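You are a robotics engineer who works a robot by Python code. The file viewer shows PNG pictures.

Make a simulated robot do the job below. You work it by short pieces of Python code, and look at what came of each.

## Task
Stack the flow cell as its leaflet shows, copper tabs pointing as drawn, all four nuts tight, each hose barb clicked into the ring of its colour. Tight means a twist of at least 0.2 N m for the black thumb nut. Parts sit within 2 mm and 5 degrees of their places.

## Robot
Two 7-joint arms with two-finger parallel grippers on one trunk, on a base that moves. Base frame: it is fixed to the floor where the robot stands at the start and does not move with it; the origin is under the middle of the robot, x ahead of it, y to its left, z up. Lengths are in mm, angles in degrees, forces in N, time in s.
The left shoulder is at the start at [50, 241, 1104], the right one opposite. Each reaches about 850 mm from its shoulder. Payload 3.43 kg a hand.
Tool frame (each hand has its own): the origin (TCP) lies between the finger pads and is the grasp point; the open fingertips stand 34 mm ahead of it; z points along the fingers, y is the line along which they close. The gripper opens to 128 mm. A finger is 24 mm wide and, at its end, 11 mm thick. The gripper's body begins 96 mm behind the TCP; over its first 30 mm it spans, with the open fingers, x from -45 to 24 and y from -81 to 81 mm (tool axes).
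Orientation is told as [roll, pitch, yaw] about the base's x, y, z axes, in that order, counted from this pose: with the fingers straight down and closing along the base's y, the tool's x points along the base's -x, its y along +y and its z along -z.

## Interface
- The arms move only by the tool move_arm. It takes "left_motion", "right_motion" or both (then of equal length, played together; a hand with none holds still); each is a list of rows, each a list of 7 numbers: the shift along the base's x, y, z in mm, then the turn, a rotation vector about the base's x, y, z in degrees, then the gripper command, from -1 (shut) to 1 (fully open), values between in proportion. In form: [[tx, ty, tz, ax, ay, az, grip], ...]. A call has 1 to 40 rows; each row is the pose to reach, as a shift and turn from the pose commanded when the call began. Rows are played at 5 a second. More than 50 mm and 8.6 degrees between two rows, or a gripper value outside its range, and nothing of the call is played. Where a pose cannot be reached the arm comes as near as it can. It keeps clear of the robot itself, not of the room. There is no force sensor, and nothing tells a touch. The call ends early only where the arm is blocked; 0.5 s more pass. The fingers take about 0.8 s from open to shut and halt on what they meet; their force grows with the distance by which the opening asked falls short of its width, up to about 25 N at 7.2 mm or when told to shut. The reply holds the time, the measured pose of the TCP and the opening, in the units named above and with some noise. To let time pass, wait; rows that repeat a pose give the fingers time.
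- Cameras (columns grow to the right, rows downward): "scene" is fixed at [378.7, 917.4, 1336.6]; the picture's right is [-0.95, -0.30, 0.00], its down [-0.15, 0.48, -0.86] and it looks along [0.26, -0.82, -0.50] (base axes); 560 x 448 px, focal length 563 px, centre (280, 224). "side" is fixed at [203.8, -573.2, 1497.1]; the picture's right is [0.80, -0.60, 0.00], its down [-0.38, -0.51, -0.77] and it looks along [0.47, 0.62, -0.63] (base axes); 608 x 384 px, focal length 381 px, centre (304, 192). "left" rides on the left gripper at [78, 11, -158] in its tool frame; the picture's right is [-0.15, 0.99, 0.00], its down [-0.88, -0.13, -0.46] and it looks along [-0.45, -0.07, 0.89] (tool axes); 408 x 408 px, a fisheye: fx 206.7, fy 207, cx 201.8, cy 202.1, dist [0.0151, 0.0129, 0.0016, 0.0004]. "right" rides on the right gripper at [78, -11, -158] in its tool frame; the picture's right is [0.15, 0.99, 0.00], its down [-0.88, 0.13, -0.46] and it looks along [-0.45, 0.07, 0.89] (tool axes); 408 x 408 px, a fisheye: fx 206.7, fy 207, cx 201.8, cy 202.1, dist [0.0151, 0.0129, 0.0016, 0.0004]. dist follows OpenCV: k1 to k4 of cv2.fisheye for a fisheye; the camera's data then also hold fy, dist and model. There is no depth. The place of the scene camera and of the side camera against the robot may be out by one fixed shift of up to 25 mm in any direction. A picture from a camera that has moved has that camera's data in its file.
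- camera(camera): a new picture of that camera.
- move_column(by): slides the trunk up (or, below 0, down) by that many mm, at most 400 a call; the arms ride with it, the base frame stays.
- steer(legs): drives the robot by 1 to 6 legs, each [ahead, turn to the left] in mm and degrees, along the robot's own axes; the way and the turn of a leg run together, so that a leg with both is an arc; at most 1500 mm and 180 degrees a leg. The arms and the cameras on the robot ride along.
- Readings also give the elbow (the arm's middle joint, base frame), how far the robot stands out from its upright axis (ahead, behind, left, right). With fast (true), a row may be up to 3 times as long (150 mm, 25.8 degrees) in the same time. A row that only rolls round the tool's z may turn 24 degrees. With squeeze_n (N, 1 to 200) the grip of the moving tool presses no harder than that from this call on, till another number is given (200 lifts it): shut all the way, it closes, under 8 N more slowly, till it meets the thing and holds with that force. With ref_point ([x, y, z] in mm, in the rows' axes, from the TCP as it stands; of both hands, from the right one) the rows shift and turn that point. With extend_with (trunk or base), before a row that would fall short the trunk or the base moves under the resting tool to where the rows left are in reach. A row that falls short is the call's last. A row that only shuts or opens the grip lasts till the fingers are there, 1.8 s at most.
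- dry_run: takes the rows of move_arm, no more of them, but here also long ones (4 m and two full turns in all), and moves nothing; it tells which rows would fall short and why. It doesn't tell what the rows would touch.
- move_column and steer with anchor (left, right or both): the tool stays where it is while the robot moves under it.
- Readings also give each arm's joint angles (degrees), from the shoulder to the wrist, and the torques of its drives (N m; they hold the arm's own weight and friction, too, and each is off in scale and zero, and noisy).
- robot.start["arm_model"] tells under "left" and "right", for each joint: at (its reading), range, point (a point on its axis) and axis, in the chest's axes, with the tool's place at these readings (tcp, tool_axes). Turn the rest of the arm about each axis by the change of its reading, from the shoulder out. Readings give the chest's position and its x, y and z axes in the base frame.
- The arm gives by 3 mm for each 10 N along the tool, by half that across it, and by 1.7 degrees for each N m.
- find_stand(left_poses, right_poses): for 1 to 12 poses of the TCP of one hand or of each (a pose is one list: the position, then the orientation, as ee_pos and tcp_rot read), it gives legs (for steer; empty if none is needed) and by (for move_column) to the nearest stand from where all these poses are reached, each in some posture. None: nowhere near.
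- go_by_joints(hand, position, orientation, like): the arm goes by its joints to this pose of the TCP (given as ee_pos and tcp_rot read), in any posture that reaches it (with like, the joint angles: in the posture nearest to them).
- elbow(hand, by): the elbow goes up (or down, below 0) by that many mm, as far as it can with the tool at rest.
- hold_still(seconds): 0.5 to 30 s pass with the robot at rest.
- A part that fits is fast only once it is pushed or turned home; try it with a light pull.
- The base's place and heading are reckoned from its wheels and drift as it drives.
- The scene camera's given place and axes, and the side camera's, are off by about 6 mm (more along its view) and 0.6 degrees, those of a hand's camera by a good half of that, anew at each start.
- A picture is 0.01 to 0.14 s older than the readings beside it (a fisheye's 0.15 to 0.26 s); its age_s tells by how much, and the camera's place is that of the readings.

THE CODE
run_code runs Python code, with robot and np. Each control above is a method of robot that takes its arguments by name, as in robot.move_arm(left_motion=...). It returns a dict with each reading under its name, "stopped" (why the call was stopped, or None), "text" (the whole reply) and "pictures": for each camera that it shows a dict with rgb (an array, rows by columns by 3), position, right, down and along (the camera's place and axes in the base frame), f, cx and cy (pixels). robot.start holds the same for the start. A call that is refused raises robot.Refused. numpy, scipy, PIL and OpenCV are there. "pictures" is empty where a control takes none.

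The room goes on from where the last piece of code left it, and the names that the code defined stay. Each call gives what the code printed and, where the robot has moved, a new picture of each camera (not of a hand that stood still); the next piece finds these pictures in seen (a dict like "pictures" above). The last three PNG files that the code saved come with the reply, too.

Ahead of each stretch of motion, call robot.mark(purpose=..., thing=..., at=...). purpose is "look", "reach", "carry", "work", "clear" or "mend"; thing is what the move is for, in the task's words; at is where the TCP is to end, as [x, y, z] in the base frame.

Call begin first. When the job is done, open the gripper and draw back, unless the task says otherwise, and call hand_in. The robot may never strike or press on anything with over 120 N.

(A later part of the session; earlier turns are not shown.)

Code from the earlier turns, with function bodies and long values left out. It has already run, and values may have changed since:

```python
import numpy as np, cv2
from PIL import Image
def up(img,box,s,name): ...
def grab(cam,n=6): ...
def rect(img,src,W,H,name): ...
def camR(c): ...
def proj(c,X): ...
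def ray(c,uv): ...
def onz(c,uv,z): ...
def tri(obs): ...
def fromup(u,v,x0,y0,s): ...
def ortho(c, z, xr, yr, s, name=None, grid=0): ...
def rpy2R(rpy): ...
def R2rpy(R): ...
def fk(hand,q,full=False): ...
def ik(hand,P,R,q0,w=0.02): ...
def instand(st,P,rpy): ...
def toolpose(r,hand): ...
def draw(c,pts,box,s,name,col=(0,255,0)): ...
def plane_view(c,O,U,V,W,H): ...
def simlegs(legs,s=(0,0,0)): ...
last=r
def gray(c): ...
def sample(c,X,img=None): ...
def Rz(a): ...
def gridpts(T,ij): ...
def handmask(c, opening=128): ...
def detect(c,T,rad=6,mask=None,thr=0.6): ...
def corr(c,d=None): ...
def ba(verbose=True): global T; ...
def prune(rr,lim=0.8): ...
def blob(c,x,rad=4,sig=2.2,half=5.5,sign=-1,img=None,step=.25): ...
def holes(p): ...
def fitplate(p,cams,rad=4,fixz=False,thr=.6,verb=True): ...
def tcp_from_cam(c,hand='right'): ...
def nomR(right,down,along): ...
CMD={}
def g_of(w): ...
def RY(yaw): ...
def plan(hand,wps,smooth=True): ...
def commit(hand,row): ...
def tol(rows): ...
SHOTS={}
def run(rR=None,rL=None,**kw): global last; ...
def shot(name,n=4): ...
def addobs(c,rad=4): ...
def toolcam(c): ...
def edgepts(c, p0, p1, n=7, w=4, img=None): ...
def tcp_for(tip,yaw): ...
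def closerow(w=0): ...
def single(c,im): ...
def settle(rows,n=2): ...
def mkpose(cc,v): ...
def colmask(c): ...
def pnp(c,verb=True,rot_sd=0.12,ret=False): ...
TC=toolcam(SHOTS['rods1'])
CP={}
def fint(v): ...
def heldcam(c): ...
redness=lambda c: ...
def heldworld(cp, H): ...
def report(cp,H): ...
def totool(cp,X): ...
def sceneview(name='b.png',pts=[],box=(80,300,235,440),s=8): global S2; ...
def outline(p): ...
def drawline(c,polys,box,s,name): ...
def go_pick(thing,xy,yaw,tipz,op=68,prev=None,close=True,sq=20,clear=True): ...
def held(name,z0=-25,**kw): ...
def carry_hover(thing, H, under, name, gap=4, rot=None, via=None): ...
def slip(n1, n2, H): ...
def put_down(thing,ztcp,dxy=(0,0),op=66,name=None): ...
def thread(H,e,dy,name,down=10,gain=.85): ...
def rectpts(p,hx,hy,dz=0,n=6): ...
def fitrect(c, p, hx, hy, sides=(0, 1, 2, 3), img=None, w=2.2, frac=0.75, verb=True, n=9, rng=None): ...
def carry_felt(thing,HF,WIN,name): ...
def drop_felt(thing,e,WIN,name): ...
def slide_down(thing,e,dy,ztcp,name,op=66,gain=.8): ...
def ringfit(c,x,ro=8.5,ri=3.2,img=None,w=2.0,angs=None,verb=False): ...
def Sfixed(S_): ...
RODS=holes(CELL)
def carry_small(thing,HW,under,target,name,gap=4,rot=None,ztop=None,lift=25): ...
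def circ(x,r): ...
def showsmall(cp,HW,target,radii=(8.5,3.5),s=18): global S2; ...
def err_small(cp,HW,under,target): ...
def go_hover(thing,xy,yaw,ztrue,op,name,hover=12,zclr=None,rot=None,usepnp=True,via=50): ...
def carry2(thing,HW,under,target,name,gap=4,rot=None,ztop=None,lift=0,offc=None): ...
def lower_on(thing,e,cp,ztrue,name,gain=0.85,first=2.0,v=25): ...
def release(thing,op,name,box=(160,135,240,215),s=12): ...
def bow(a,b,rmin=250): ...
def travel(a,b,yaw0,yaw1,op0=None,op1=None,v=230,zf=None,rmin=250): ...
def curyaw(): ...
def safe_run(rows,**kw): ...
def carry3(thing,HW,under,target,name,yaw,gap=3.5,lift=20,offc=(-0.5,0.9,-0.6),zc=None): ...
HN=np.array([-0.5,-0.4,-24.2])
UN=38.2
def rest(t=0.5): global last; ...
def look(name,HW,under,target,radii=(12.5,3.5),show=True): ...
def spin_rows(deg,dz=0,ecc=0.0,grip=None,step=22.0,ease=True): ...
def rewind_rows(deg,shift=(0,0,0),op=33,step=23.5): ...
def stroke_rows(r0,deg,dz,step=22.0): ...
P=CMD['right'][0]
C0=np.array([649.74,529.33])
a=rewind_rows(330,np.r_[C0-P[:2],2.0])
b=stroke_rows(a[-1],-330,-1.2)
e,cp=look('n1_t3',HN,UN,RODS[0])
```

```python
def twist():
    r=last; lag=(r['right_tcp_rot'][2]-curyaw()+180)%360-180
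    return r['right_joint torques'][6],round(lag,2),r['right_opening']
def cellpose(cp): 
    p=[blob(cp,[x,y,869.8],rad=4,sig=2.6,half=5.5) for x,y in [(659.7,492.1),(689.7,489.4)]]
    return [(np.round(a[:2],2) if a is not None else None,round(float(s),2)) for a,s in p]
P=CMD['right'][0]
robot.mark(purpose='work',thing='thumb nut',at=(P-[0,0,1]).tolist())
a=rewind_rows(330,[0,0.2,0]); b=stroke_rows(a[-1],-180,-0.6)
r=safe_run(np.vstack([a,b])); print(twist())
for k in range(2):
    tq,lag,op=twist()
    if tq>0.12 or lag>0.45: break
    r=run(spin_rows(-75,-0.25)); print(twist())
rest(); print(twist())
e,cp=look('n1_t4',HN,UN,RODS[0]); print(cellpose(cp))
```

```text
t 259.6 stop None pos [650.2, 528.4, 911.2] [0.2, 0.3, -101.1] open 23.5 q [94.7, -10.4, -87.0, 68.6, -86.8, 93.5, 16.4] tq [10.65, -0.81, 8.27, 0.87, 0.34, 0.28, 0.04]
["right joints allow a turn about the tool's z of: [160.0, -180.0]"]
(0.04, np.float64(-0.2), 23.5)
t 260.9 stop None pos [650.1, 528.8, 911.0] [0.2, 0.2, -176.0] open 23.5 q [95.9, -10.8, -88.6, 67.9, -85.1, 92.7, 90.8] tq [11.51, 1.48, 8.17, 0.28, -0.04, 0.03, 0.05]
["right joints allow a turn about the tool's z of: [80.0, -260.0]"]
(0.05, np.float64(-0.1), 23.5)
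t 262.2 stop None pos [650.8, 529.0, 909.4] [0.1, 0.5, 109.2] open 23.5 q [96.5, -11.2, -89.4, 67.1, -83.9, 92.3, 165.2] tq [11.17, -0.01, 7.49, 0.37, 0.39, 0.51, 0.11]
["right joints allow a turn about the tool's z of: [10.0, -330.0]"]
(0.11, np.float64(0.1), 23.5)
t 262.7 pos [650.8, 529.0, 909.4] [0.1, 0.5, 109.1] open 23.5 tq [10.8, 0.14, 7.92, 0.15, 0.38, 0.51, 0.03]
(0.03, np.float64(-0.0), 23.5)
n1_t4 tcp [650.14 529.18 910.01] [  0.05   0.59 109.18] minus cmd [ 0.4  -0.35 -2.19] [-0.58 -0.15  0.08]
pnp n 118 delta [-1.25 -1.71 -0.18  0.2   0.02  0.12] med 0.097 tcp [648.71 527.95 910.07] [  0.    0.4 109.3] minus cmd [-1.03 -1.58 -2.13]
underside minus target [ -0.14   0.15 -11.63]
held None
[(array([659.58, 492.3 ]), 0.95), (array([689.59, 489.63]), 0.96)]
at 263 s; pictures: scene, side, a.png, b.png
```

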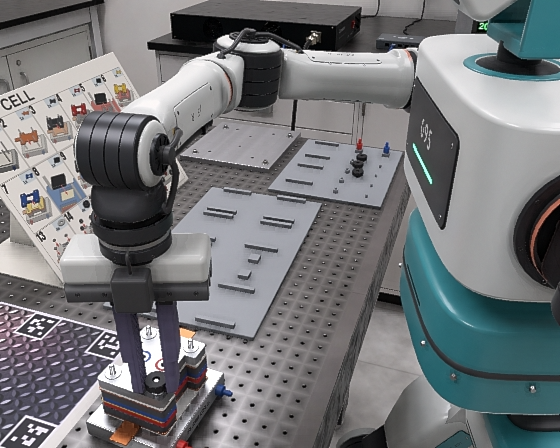

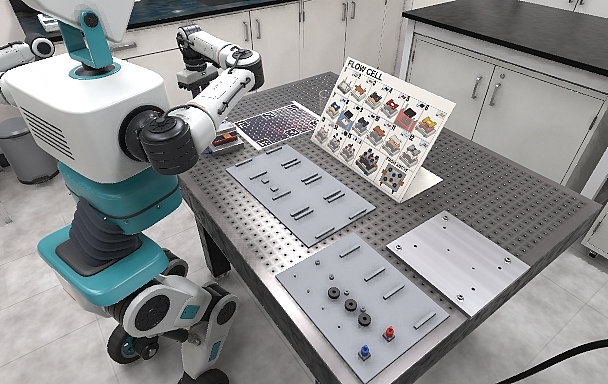

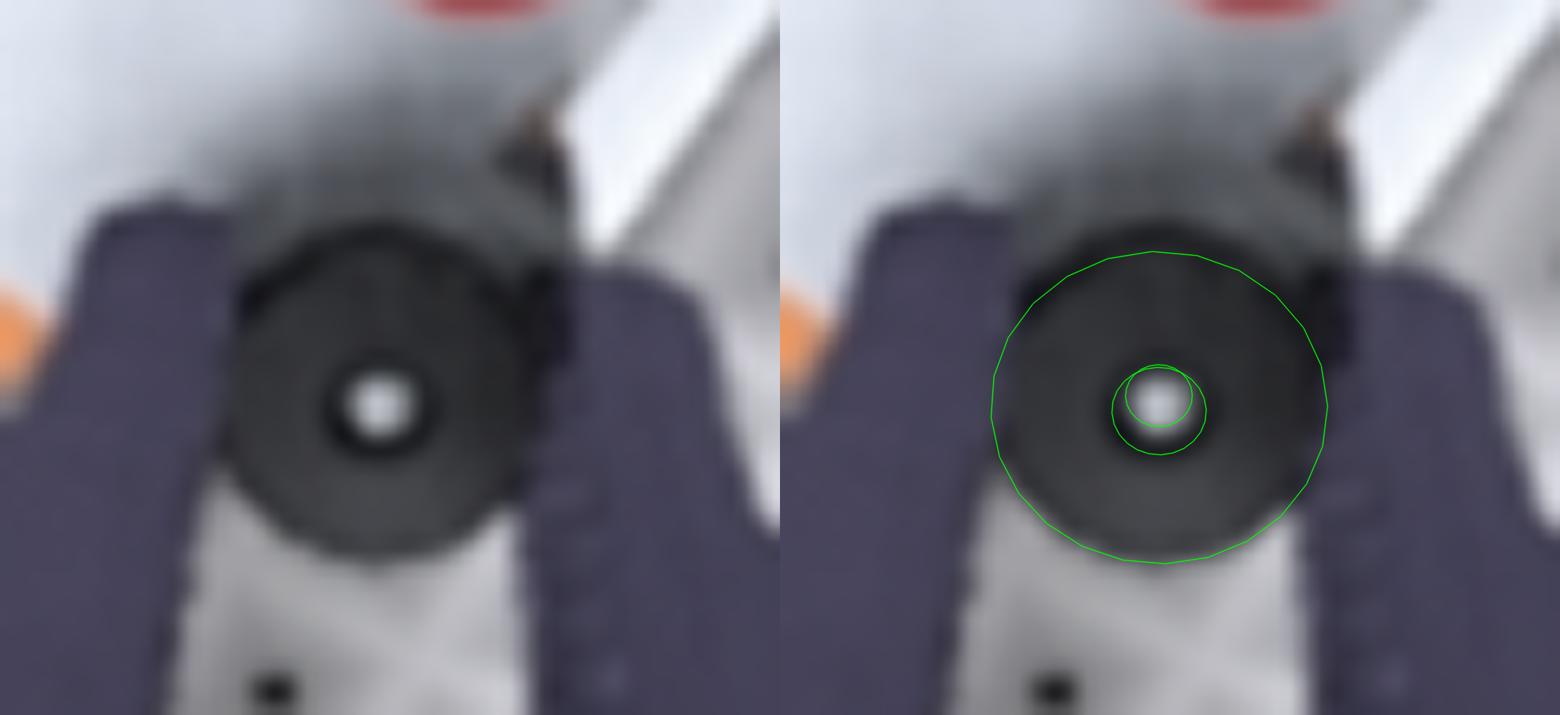

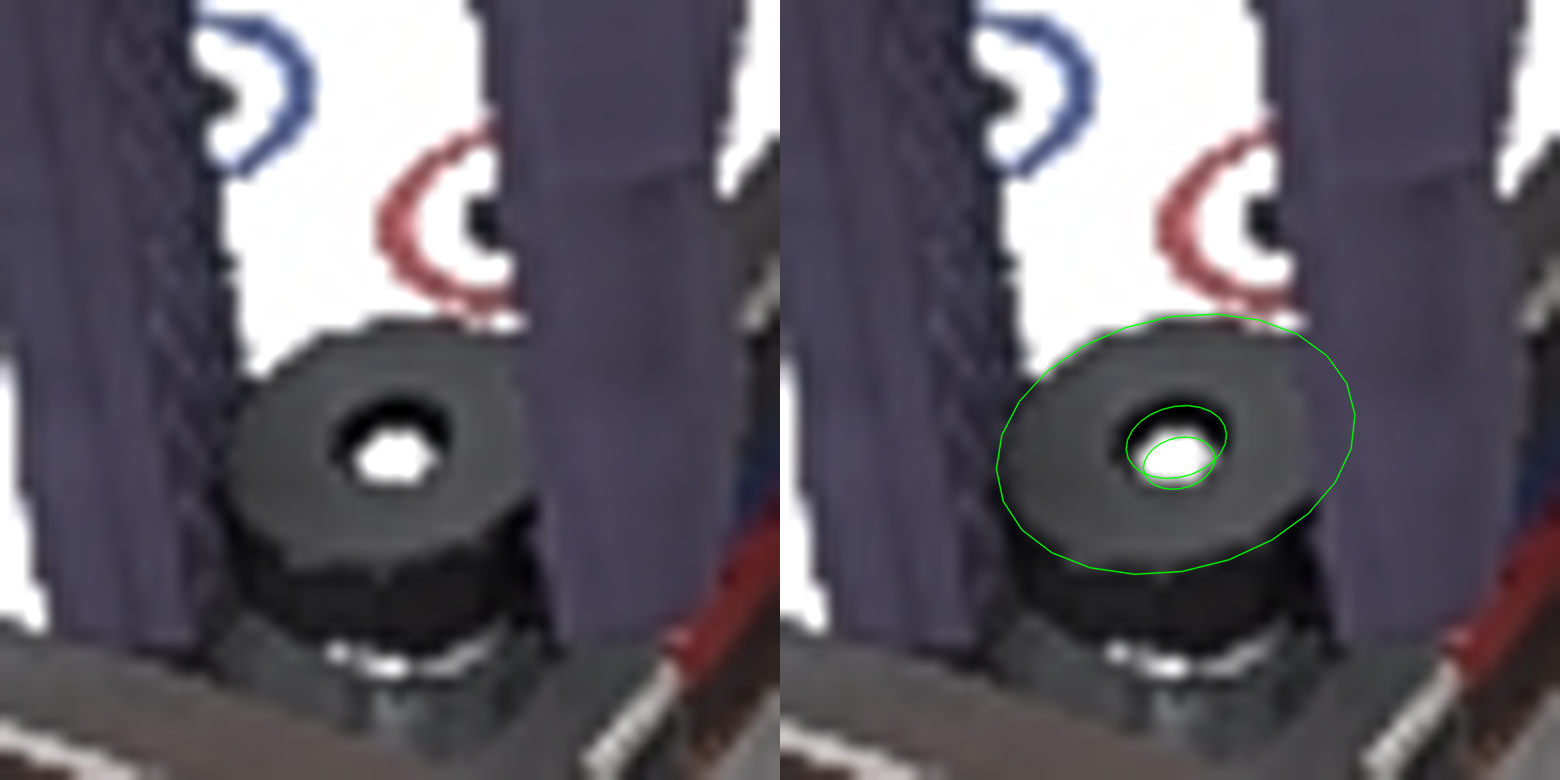

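```python
P=CMD['right'][0]
robot.mark(purpose='work',thing='thumb nut',at=(P-[0,0,0.5]).tolist())
a=rewind_rows(330,[0,0,0]); b=stroke_rows(a[-1],-40,-0.14,step=15)
r=safe_run(np.vstack([a,b])); print(twist()); tot=40
for k in range(7):
    tq,lag,op=twist()
    if tq>0.16 or lag>0.4: break
    r=run(spin_rows(-40,-0.14,step=15)); tot+=40; print(tot,twist())
rest(); print(twist())
e,cp=look('n1_t5',HN,UN,RODS[0]); print(cellpose(cp))
```

```text
t 268.7 stop None pos [649.5, 528.9, 911.1] [0.2, 0.1, 39.3] open 24.8 q [94.1, -10.7, -86.3, 67.7, -87.1, 94.3, -124.6] tq [11.3, 1.77, 8.08, 0.38, 0.04, 0.13, 0.18]
["right joints allow a turn about the tool's z of: [300.0, -40.0]"]
(0.18, np.float64(0.2), 24.8)
t 269.2 pos [649.5, 528.9, 911.1] [0.2, 0.1, 39.3] open 24.8 tq [11.32, 0.68, 7.98, -0.11, -0.05, 0.29, 0.03]
(0.03, np.float64(0.2), 24.8)
n1_t5 tcp [650.23 529.27 909.87] [ 0.25  0.21 39.18] minus cmd [ 0.49 -0.26 -2.19] [0.07 0.32 0.08]
pnp n 105 delta [-2.58 -1.58  0.63  0.01 -0.21  0.1 ] med 0.107 tcp [648.14 527.8  910.7 ] [ 0.13  0.04 39.28] minus cmd [-1.6  -1.73 -1.36]
underside minus target [ -0.59  -0.38 -11.01]
held None
[(array([660.34, 492.15]), 0.96), (array([690.41, 489.51]), 0.96)]
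at 269 s; pictures: scene, right, side, a.png, b.png
```

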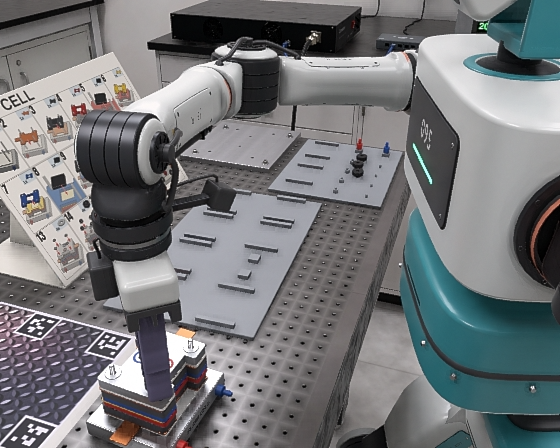

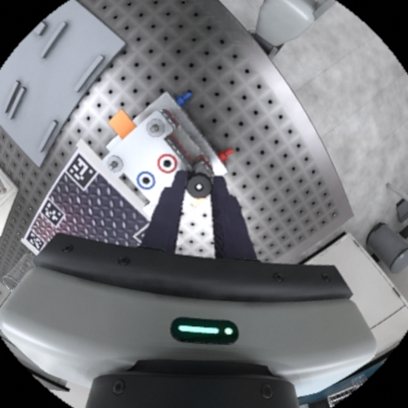

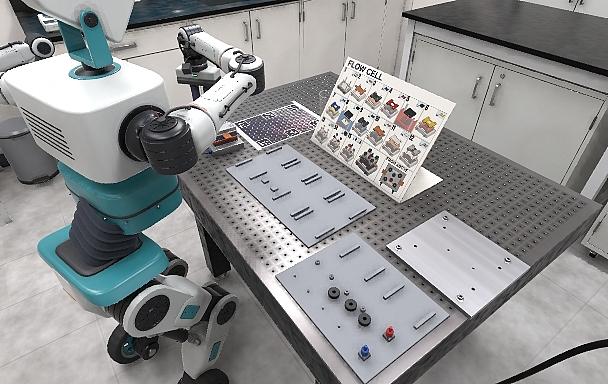

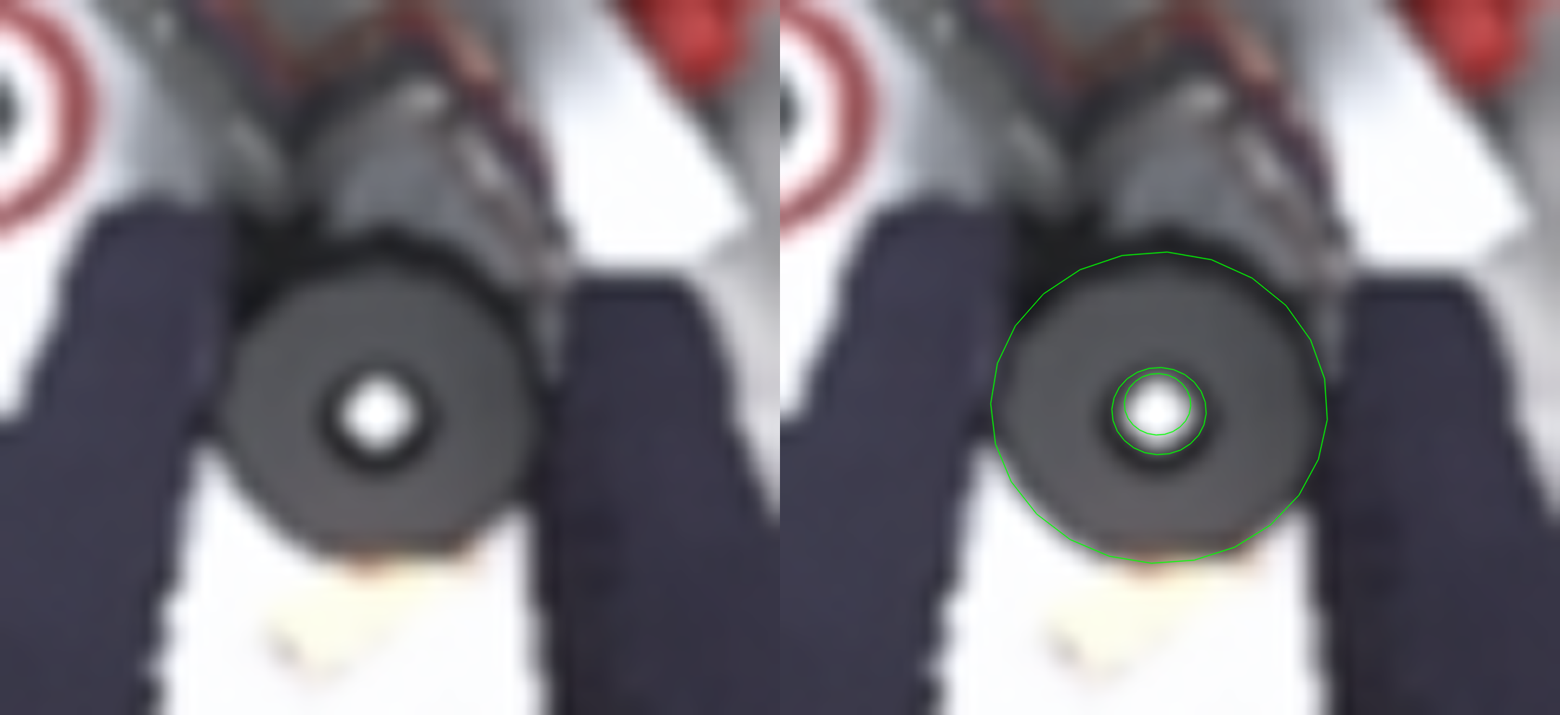

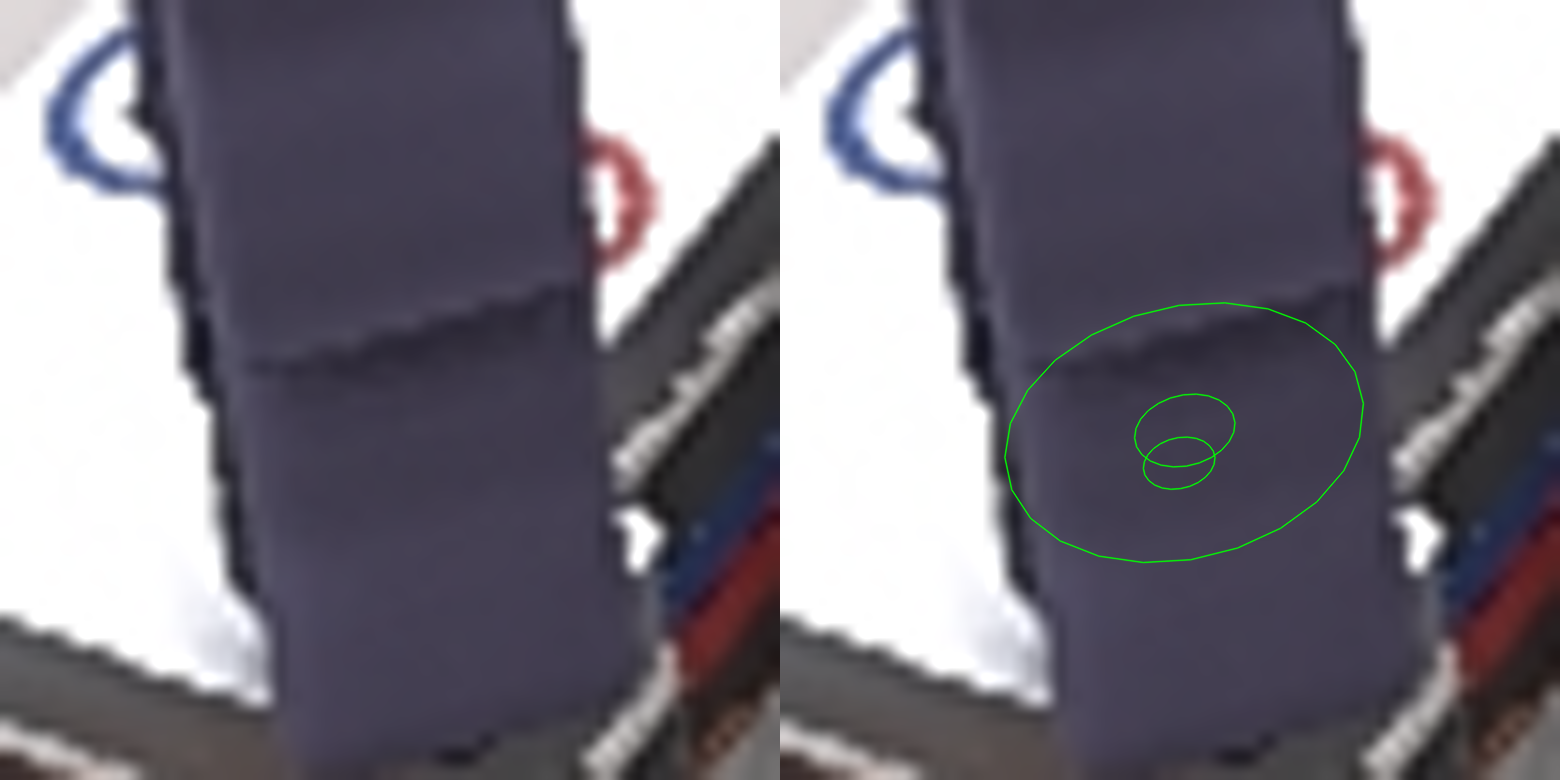

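```python
def tqs(n=6):
    v=[]
    for i in range(n):
        r=robot.camera(camera='side'); v.append((r.get('time'),r.get('right_joint torques',[np.nan]*7)[6],r.get('right_tcp_rot',[np.nan]*3)[2]))
    return v
print(tqs(4))
for k in range(3):
    r=run(spin_rows(-40,-0.14,step=15)); print(twist(),tqs(3))
    tq,lag,op=twist()
    if tq>0.25 or lag>0.6: break
rest(); print(twist())
e,cp=look('n1_t6',HN,UN,RODS[0]); print(cellpose(cp))
```

```text
[(None, nan, nan), (None, nan, nan), (None, nan, nan), (None, nan, nan)]
t 270.3 stop None pos [649.3, 529.0, 911.0] [0.3, 0.1, -0.5] open 24.8 q [94.5, -10.5, -86.9, 68.0, -86.6, 93.6, -84.5] tq [11.37, 0.56, 7.81, -0.56, 0.08, 0.34, 0.18]
["right joints allow a turn about the tool's z of: [260.0, -80.0]"]
(0.18, np.float64(0.4), 24.8) [(None, nan, nan), (None, nan, nan), (None, nan, nan)]
t 271.4 stop None pos [649.6, 529.1, 911.1] [0.2, 0.2, -40.6] open 23.3 q [93.2, -10.5, -85.5, 68.2, -88.5, 94.5, -44.3] tq [10.59, 1.85, 7.06, 0.48, 0.03, 0.27, 0.31]
["right joints allow a turn about the tool's z of: [220.0, -120.0]"]
(0.31, np.float64(0.3), 23.3) [(None, nan, nan), (None, nan, nan), (None, nan, nan)]
t 271.9 pos [649.6, 529.1, 911.1] [0.3, 0.1, -40.8] open 23.3 tq [10.6, 1.41, 7.03, 0.14, 0.04, 0.33, 0.16]
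(0.16, np.float64(0.1), 23.3)
n1_t6 tcp [647.7  529.37 910.97] [  0.22   0.2  -40.81] minus cmd [-2.04 -0.16 -0.81] [0.3  0.01 0.09]
pnp n 172 delta [ 0.06  0.82 -1.01 -0.33 -0.27  0.14] med 0.112 tcp [648.63 529.41 910.52] [  0.15  -0.22 -40.66] minus cmd [-1.11 -0.12 -1.26]
underside minus target [ -0.49   0.65 -11.18]
held None
[(None, 0.0), (array([690.39, 488.7 ]), 0.97)]
at 272 s; pictures: scene, right, side, a.png, b.png
```

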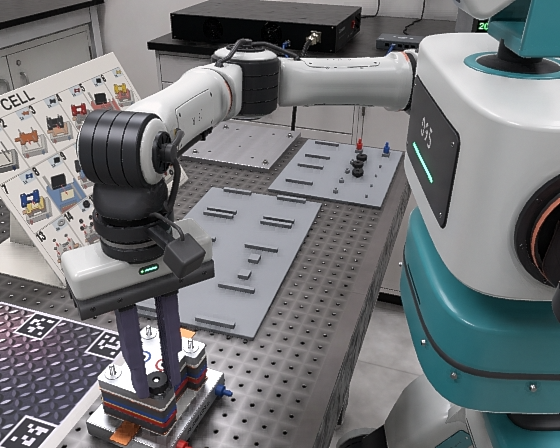

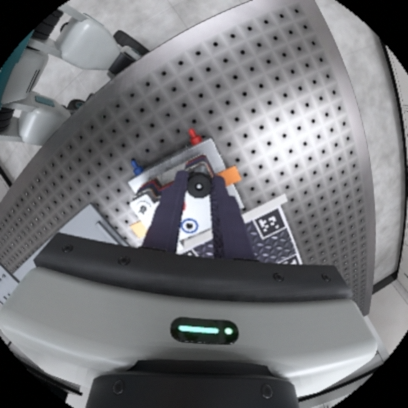

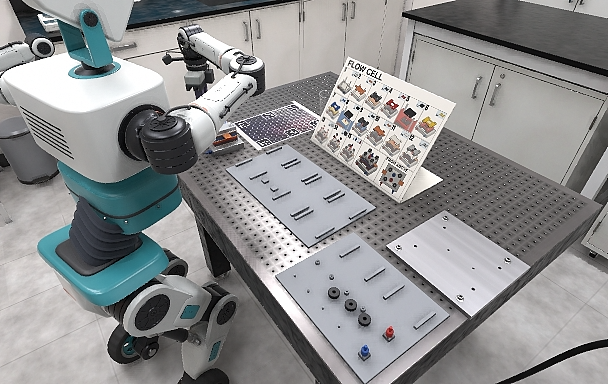

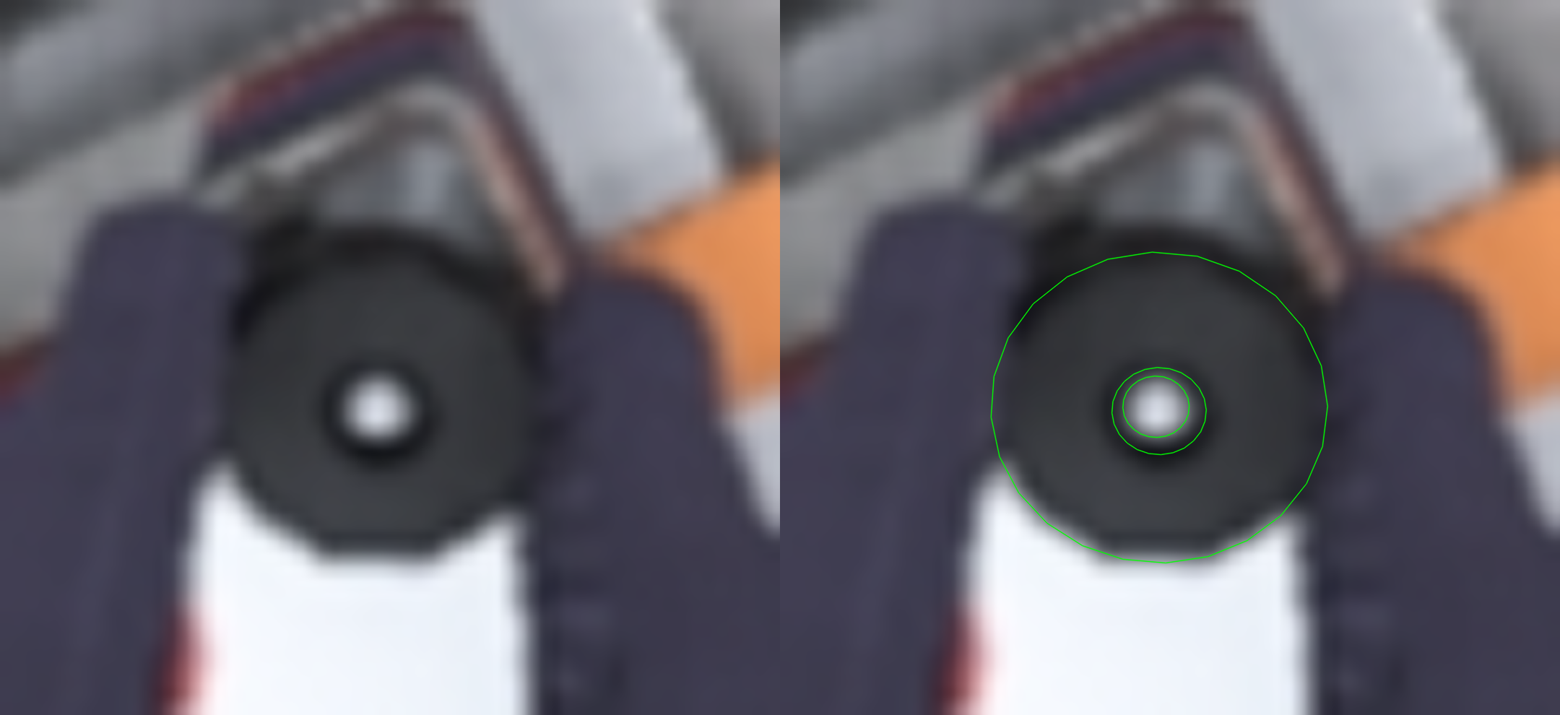

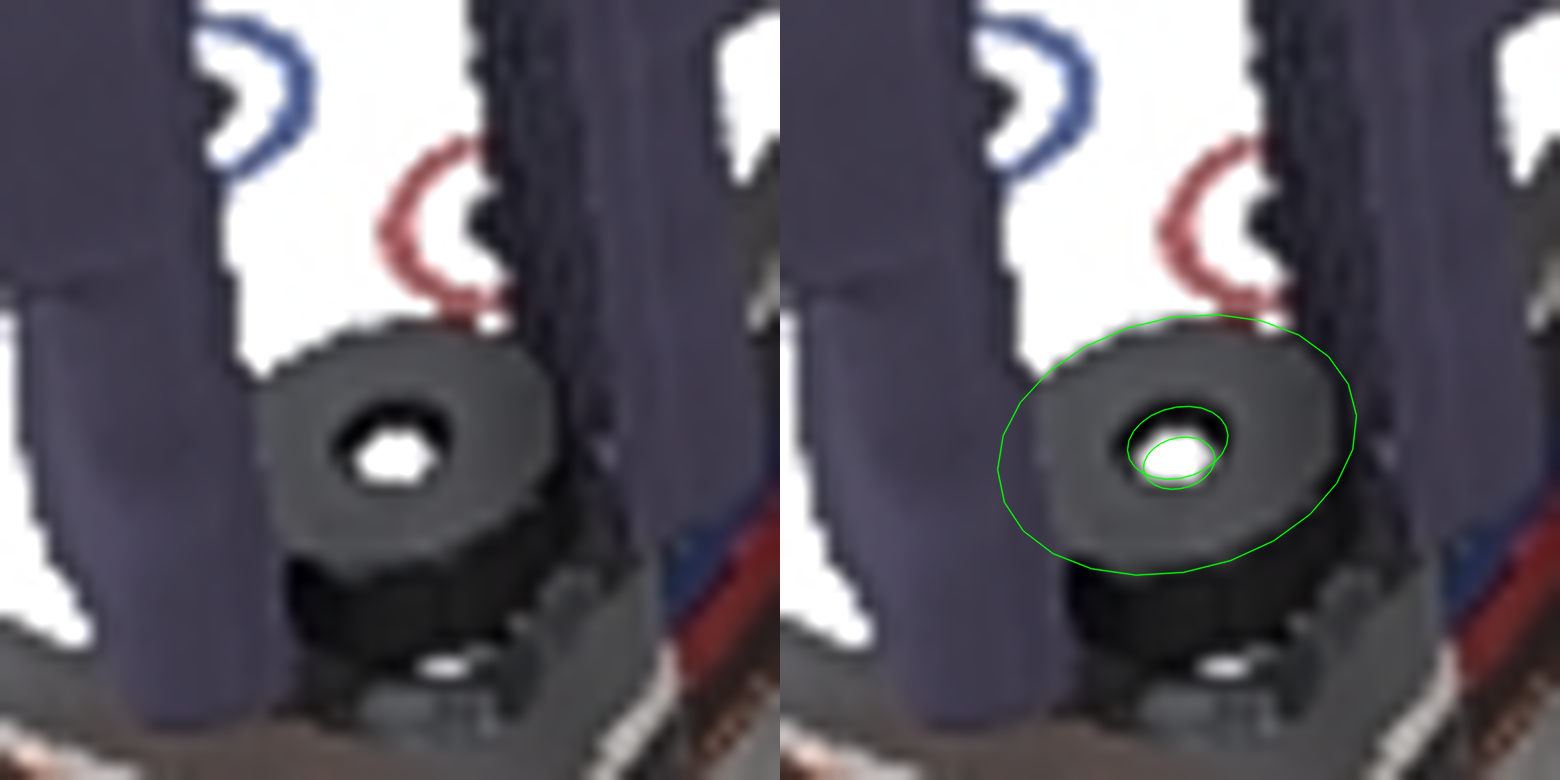

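```python
for k in range(4):
    r=run(spin_rows(-15,-0.03,step=7.5,ease=False)); print(twist())
    c=shot('n1_s%d'%k,2)
    tq,lag,op=twist()
    if tq>0.45: break
rest(); print(twist())
e,cp=look('n1_t7',HN,UN,RODS[0]); print(cellpose(cp))
Image.fromarray(np.hstack([ortho(heldcam(SHOTS[k_]),-24.5,(-17,17),(-17,17),10) for k_ in ['n1_t5','n1_t6']+['n1_s%d'%j for j in range(k+1)]])).save('c.png')
```

```text
t 272.6 stop None pos [649.6, 529.1, 911.0] [0.3, 0.2, -55.3] open 23.3 q [93.4, -10.5, -85.7, 68.3, -88.4, 94.4, -29.6] tq [10.75, 0.7, 6.89, -0.4, 0.01, 0.44, 0.32]
["right joints allow a turn about the tool's z of: [200.0, -140.0]"]
(0.32, np.float64(0.6), 23.3)
n1_s0 tcp [649.41 529.99 909.65] [  0.27   0.16 -55.33] minus cmd [-0.33  0.46 -2.1 ] [ 0.28 -0.14  0.57]
t 273.3 stop None pos [649.5, 529.2, 911.0] [0.2, 0.2, -70.7] open 23.3 q [93.6, -10.5, -85.9, 68.5, -88.3, 94.2, -14.0] tq [10.85, 0.62, 7.97, 0.19, 0.4, 0.52, 0.33]
["right joints allow a turn about the tool's z of: [190.0, -150.0]"]
(0.33, np.float64(0.2), 23.3)
n1_s1 tcp [649.73 529.57 910.96] [  0.33   0.23 -70.73] minus cmd [-0.01  0.04 -0.76] [ 0.32 -0.24  0.17]
t 274.0 stop None pos [649.6, 529.2, 911.0] [0.3, 0.1, -85.4] open 23.3 q [93.7, -10.6, -86.1, 68.3, -88.1, 94.1, 0.6] tq [10.72, 0.83, 7.05, 0.08, 0.05, 0.22, 0.37]
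["right joints allow a turn about the tool's z of: [170.0, -170.0]"]
(0.37, np.float64(0.5), 23.3)
n1_s2 tcp [650.4  529.84 912.12] [  0.37   0.11 -85.45] minus cmd [0.66 0.31 0.43] [ 0.14 -0.36  0.45]
t 274.7 stop None pos [649.6, 529.3, 910.9] [0.4, 0.3, -100.6] open 23.3 q [93.9, -10.6, -86.3, 68.3, -87.9, 94.0, 15.8] tq [11.56, 0.68, 7.79, -0.11, 0.04, 0.25, 0.4]
["right joints allow a turn about the tool's z of: [160.0, -180.0]"]
(0.4, np.float64(0.3), 23.3)
n1_s3 tcp [650.2  529.34 911.24] [   0.28    0.09 -100.55] minus cmd [ 0.46 -0.19 -0.42] [ 0.03 -0.29  0.35]
t 275.2 pos [649.6, 529.3, 910.9] [0.3, 0.2, -100.7] open 23.3 tq [11.12, 1.02, 8.33, -0.12, 0.02, 0.19, 0.2]
(0.2, np.float64(0.2), 23.3)
n1_t7 tcp [650.24 529.34 911.24] [   0.28    0.09 -100.67] minus cmd [ 0.5  -0.19 -0.42] [ 0.03 -0.29  0.23]
pnp n 124 delta [-0.54  0.52 -1.41 -0.21  0.03  0.09] med 0.082 tcp [649.72 529.27 910.12] [   0.29   -0.13 -100.58] minus cmd [-0.02 -0.26 -1.54]
underside minus target [  0.05   0.76 -11.59]
held None
[(array([661.75, 491.91]), 0.49), (None, 0.0)]
at 275 s; pictures: scene, right, side, a.png, b.png
```

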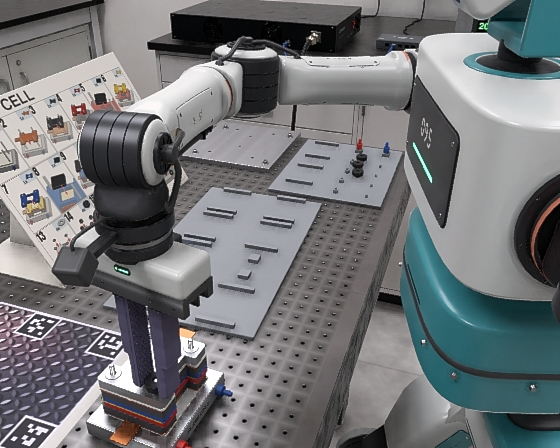

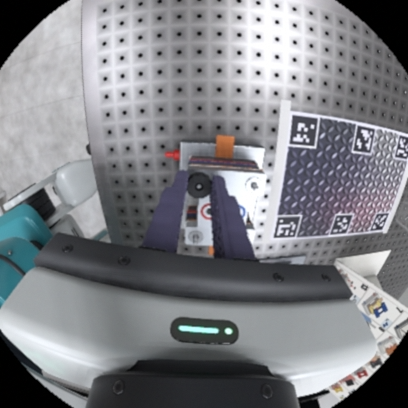

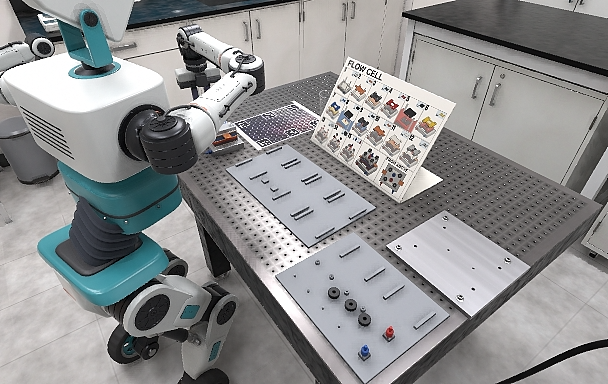

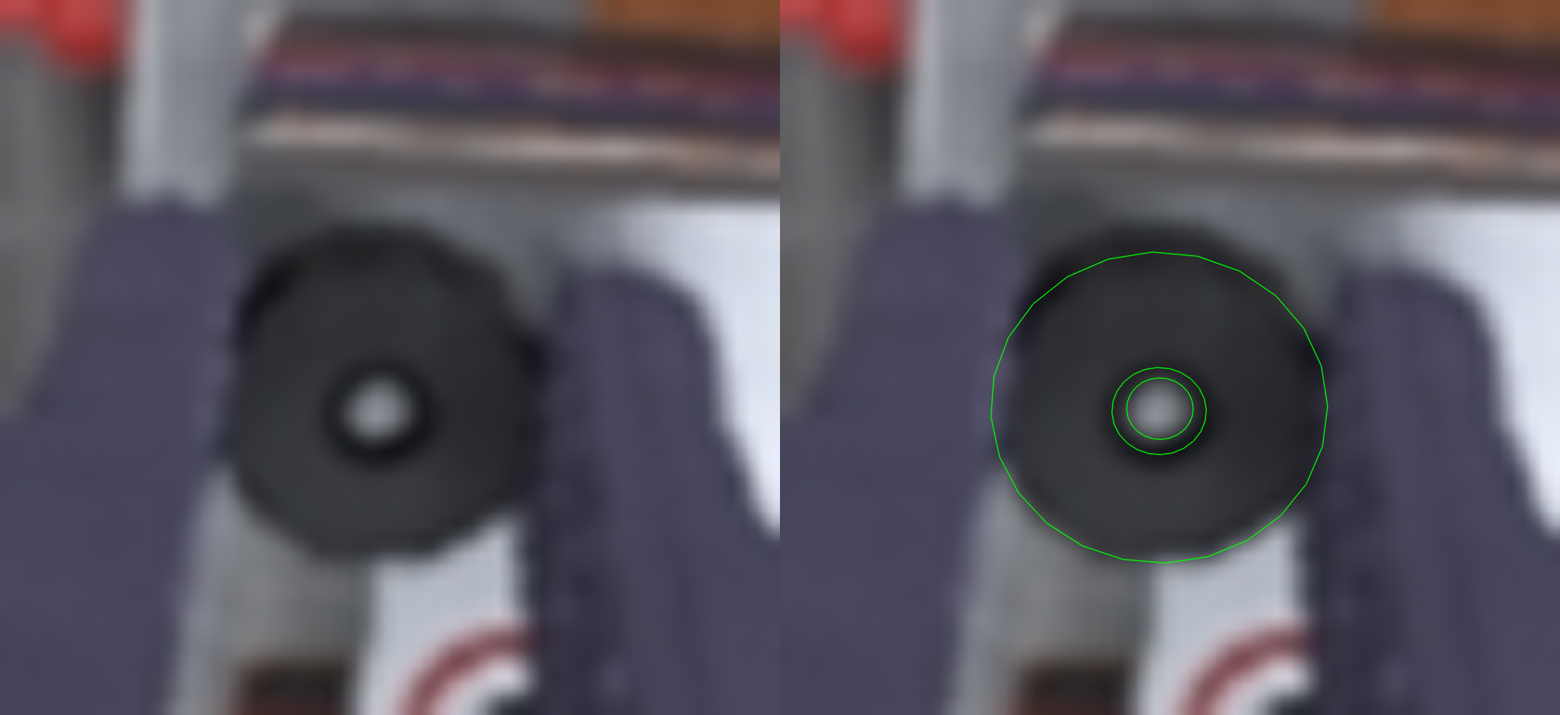

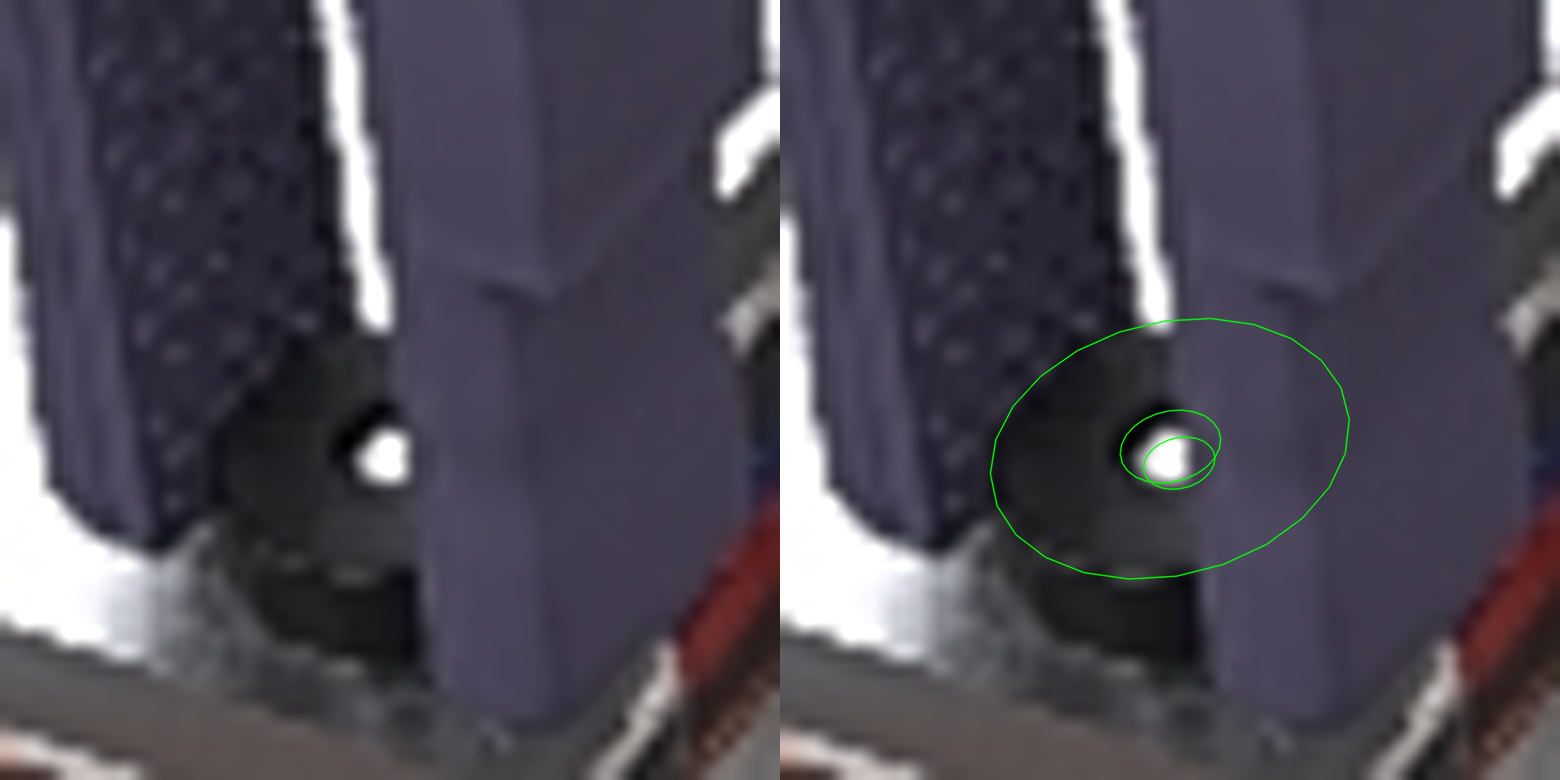

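```python
for k in range(2):
    r=run(spin_rows(-30,-0.08,step=10,ease=False)); print(twist())
    if abs(twist()[2]-23.3)>0.6: break
rest(); print(twist())
e,cp=look('n1_t8',HN,UN,RODS[0]); print(cellpose(cp))
sceneview('b.png',box=(80,305,235,445))
```

```text
t 276.1 stop None pos [649.6, 529.3, 910.8] [0.2, 0.3, -130.2] open 23.3 q [94.2, -10.8, -86.8, 68.1, -87.4, 93.8, 45.3] tq [11.4, 0.37, 7.97, -0.56, 0.12, 0.23, 0.44]
["right joints allow a turn about the tool's z of: [130.0, -210.0]"]
(0.44, np.float64(0.7), 23.3)
t 277.0 stop None pos [649.5, 529.2, 910.8] [0.2, 0.2, -160.6] open 25.0 q [94.6, -10.8, -87.3, 67.9, -86.8, 93.6, 75.6] tq [11.46, 0.98, 8.11, -0.24, -0.03, 0.13, 0.23]
["right joints allow a turn about the tool's z of: [100.0, -240.0]"]
(0.23, np.float64(0.3), 25.0)
t 277.5 pos [649.5, 529.2, 910.8] [0.2, 0.2, -160.7] open 24.7 tq [11.2, 1.42, 8.18, -0.21, -0.06, 0.18, 0.1]
(0.1, np.float64(0.2), 24.7)
n1_t8 tcp [649.42 528.64 910.73] [   0.2     0.15 -160.65] minus cmd [-0.32 -0.89 -0.77] [-0.14 -0.21  0.25]
pnp n 116 delta [ 0.9  -0.97 -1.06  0.03  0.17  0.02] med 0.088 tcp [649.85 527.73 909.86] [   0.12    0.   -160.63] minus cmd [ 0.11 -1.8  -1.64]
underside minus target [  0.05  -0.1  -11.84]
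held None
[(array([659.6 , 491.76]), 0.94), (array([689.56, 488.89]), 0.95)]
at 278 s; pictures: scene, right, side, a.png, b.png
```

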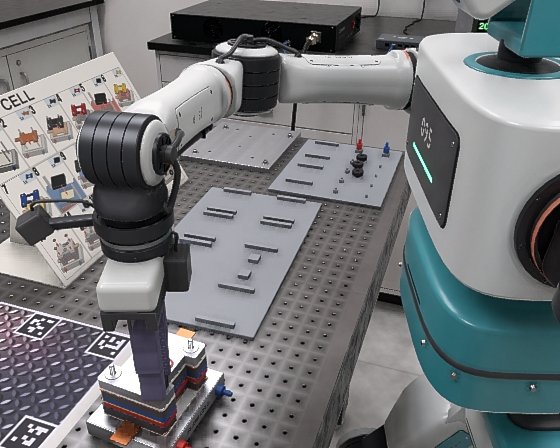

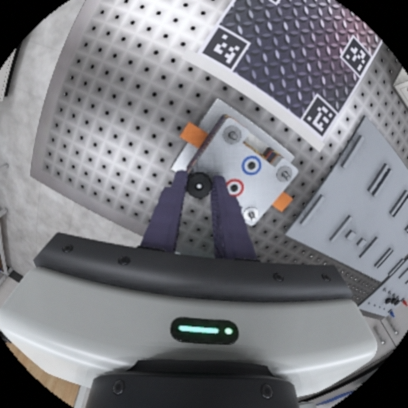

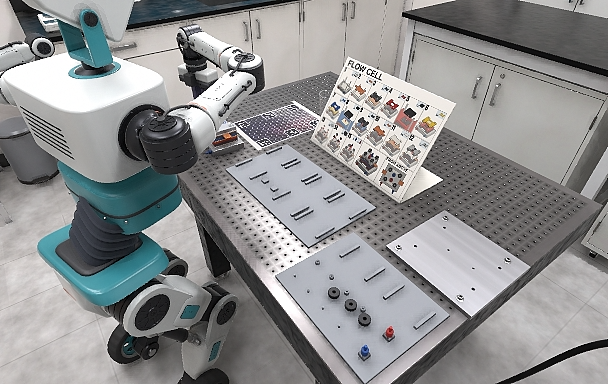

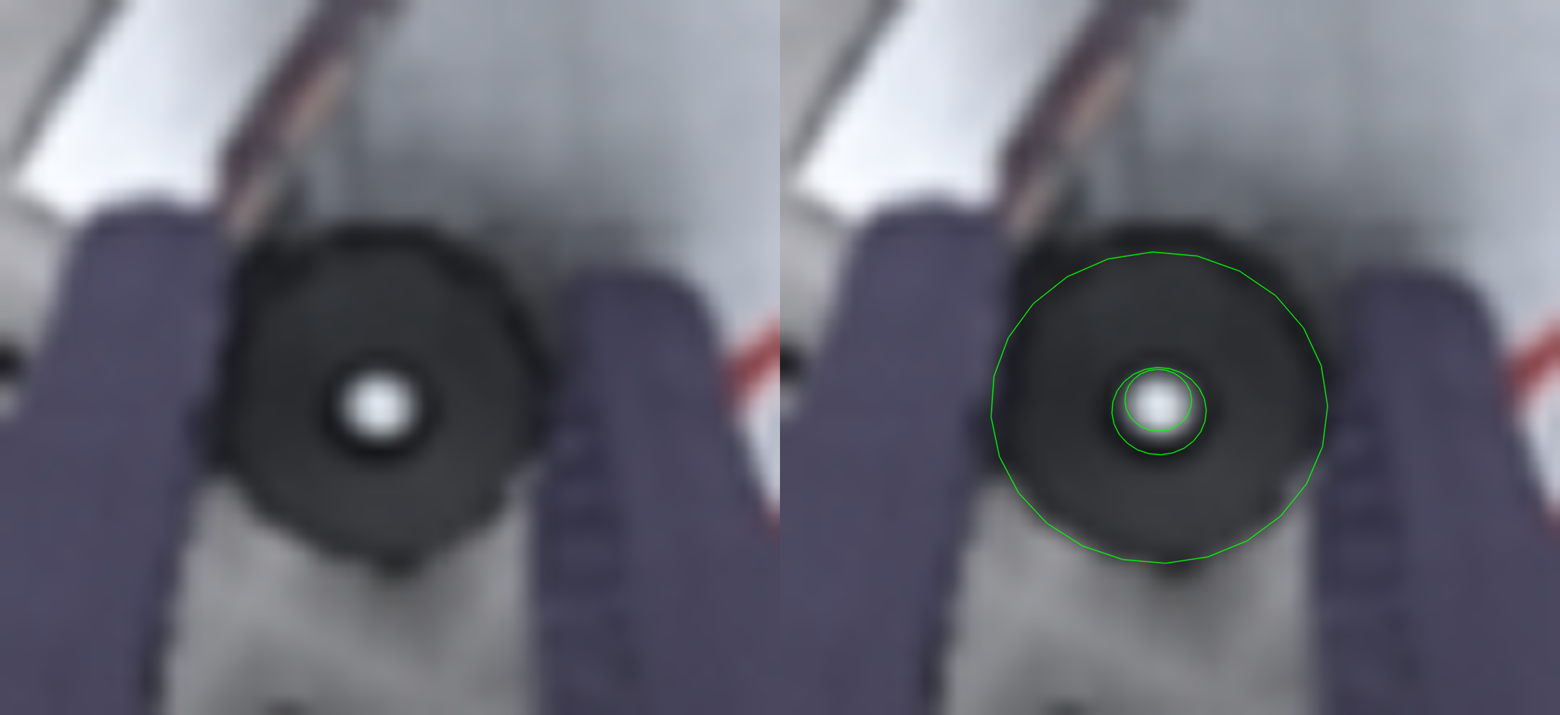

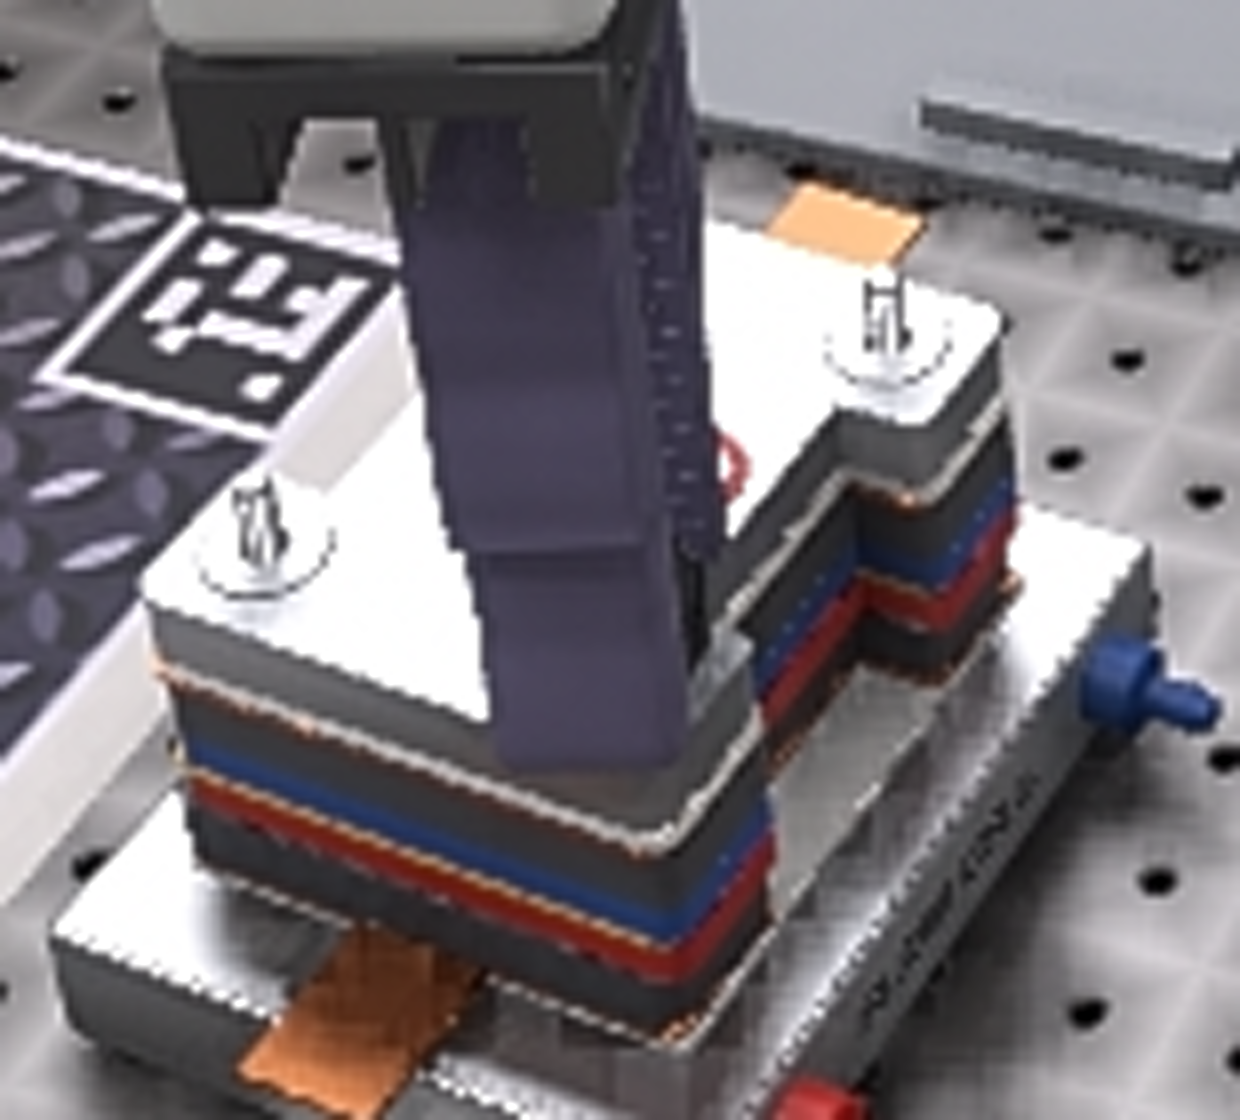

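```python
def fetch(thing,xy,yaw,dyaw,zcmd,op,name,op0=None,d=(1.0,1.6),zclr=938,via=45,hover=None,close=True,sq=200):
    P=CMD['right'][0]; tg=np.r_[np.asarray(xy)+d,zcmd]
    if op0 is not None:
        robot.mark(purpose='clear',thing=thing,at=[P[0],P[1],zclr]); run(np.array([[0,0,0,0,0,0,g_of(op0)]]))
    robot.mark(purpose='reach',thing=thing,at=tg.tolist())
    a=np.r_[P[:2],zclr]; b=tg+[0,0,via]
    wps=[(P+[0,0,8],None,None,50),(a,None,None,110)]+travel(a,b,0,dyaw,op0 or op,op,zf=lambda s:max(0,(s-.25)/.75))
    if hover is None:
        rows=plan('right',wps+[(tg+[0,0,18],None,None,100),(tg+[0,0,3],None,None,50),(tg,None,None,15)])
        if close: rows=np.vstack([rows,np.r_[rows[-1,:6],-1]])
    else: rows=settle(plan('right',wps+[(tg+[0,0,hover+8],None,None,100),(tg+[0,0,hover],None,None,45)]),2)
    r=safe_run(rows,squeeze_n=sq)
    c=shot(name)
    try: cp=pnp(c)
    except Exception as ex: print('pnp failed',ex); cp=corr(c); cp['Rt']=camR(cp)@camR(TC).T; cp['tcp']=cp['position']-cp['Rt']@TC['position']
    CP[name]=cp; return cp
cp=fetch('thumb nut',(567.4,-223.6),-30,-30-curyaw(),839.3,34,'n2_grip',op0=34)
hc=heldcam(SHOTS['n2_grip']); print(blob(hc,[-0.4,0,-24.2],rad=4,sig=2.2))
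ortho(hc,-24.2,(-25,25),(-25,25),18,'a.png',grid=5); sceneview('b.png',box=(80,305,235,445))
```

```text
t 278.3 stop None pos [649.5, 529.2, 910.8] [0.2, 0.2, -160.7] open 33.7 q [94.6, -10.8, -87.2, 67.9, -86.8, 93.6, 75.7] tq [11.39, 1.1, 8.2, 0.06, -0.04, 0.14, -0.04]
["right joints allow a turn about the tool's z of: [100.0, -240.0]"]
t 284.6 stop None pos [568.3, -222.0, 838.3] [0.3, 0.5, -30.0] open 23.8 q [88.6, 132.3, -95.6, 118.3, -91.9, 83.8, -147.9] tq [-2.04, 0.1, 8.36, 0.61, -0.02, 0.19, -0.04]
["right joints allow a turn about the tool's z of: [320.0, -20.0]"]
n2_grip tcp [ 566.84 -222.64  837.14] [  0.26   0.38 -29.91] minus cmd [-1.56 -0.64 -2.16] [0.42 0.2  0.09]
pnp n 20 delta [ 0.56  0.91 -0.6  -0.04  0.05 -0.02] med 0.067 tcp [ 567.26 -221.86  836.5 ] [  0.2    0.4  -29.93] minus cmd [-1.14  0.14 -2.8 ]
(array([ -0.46,  -1.09, -24.2 ]), np.float32(0.9535101))
at 285 s; pictures: scene, right, side, a.png, b.png
```

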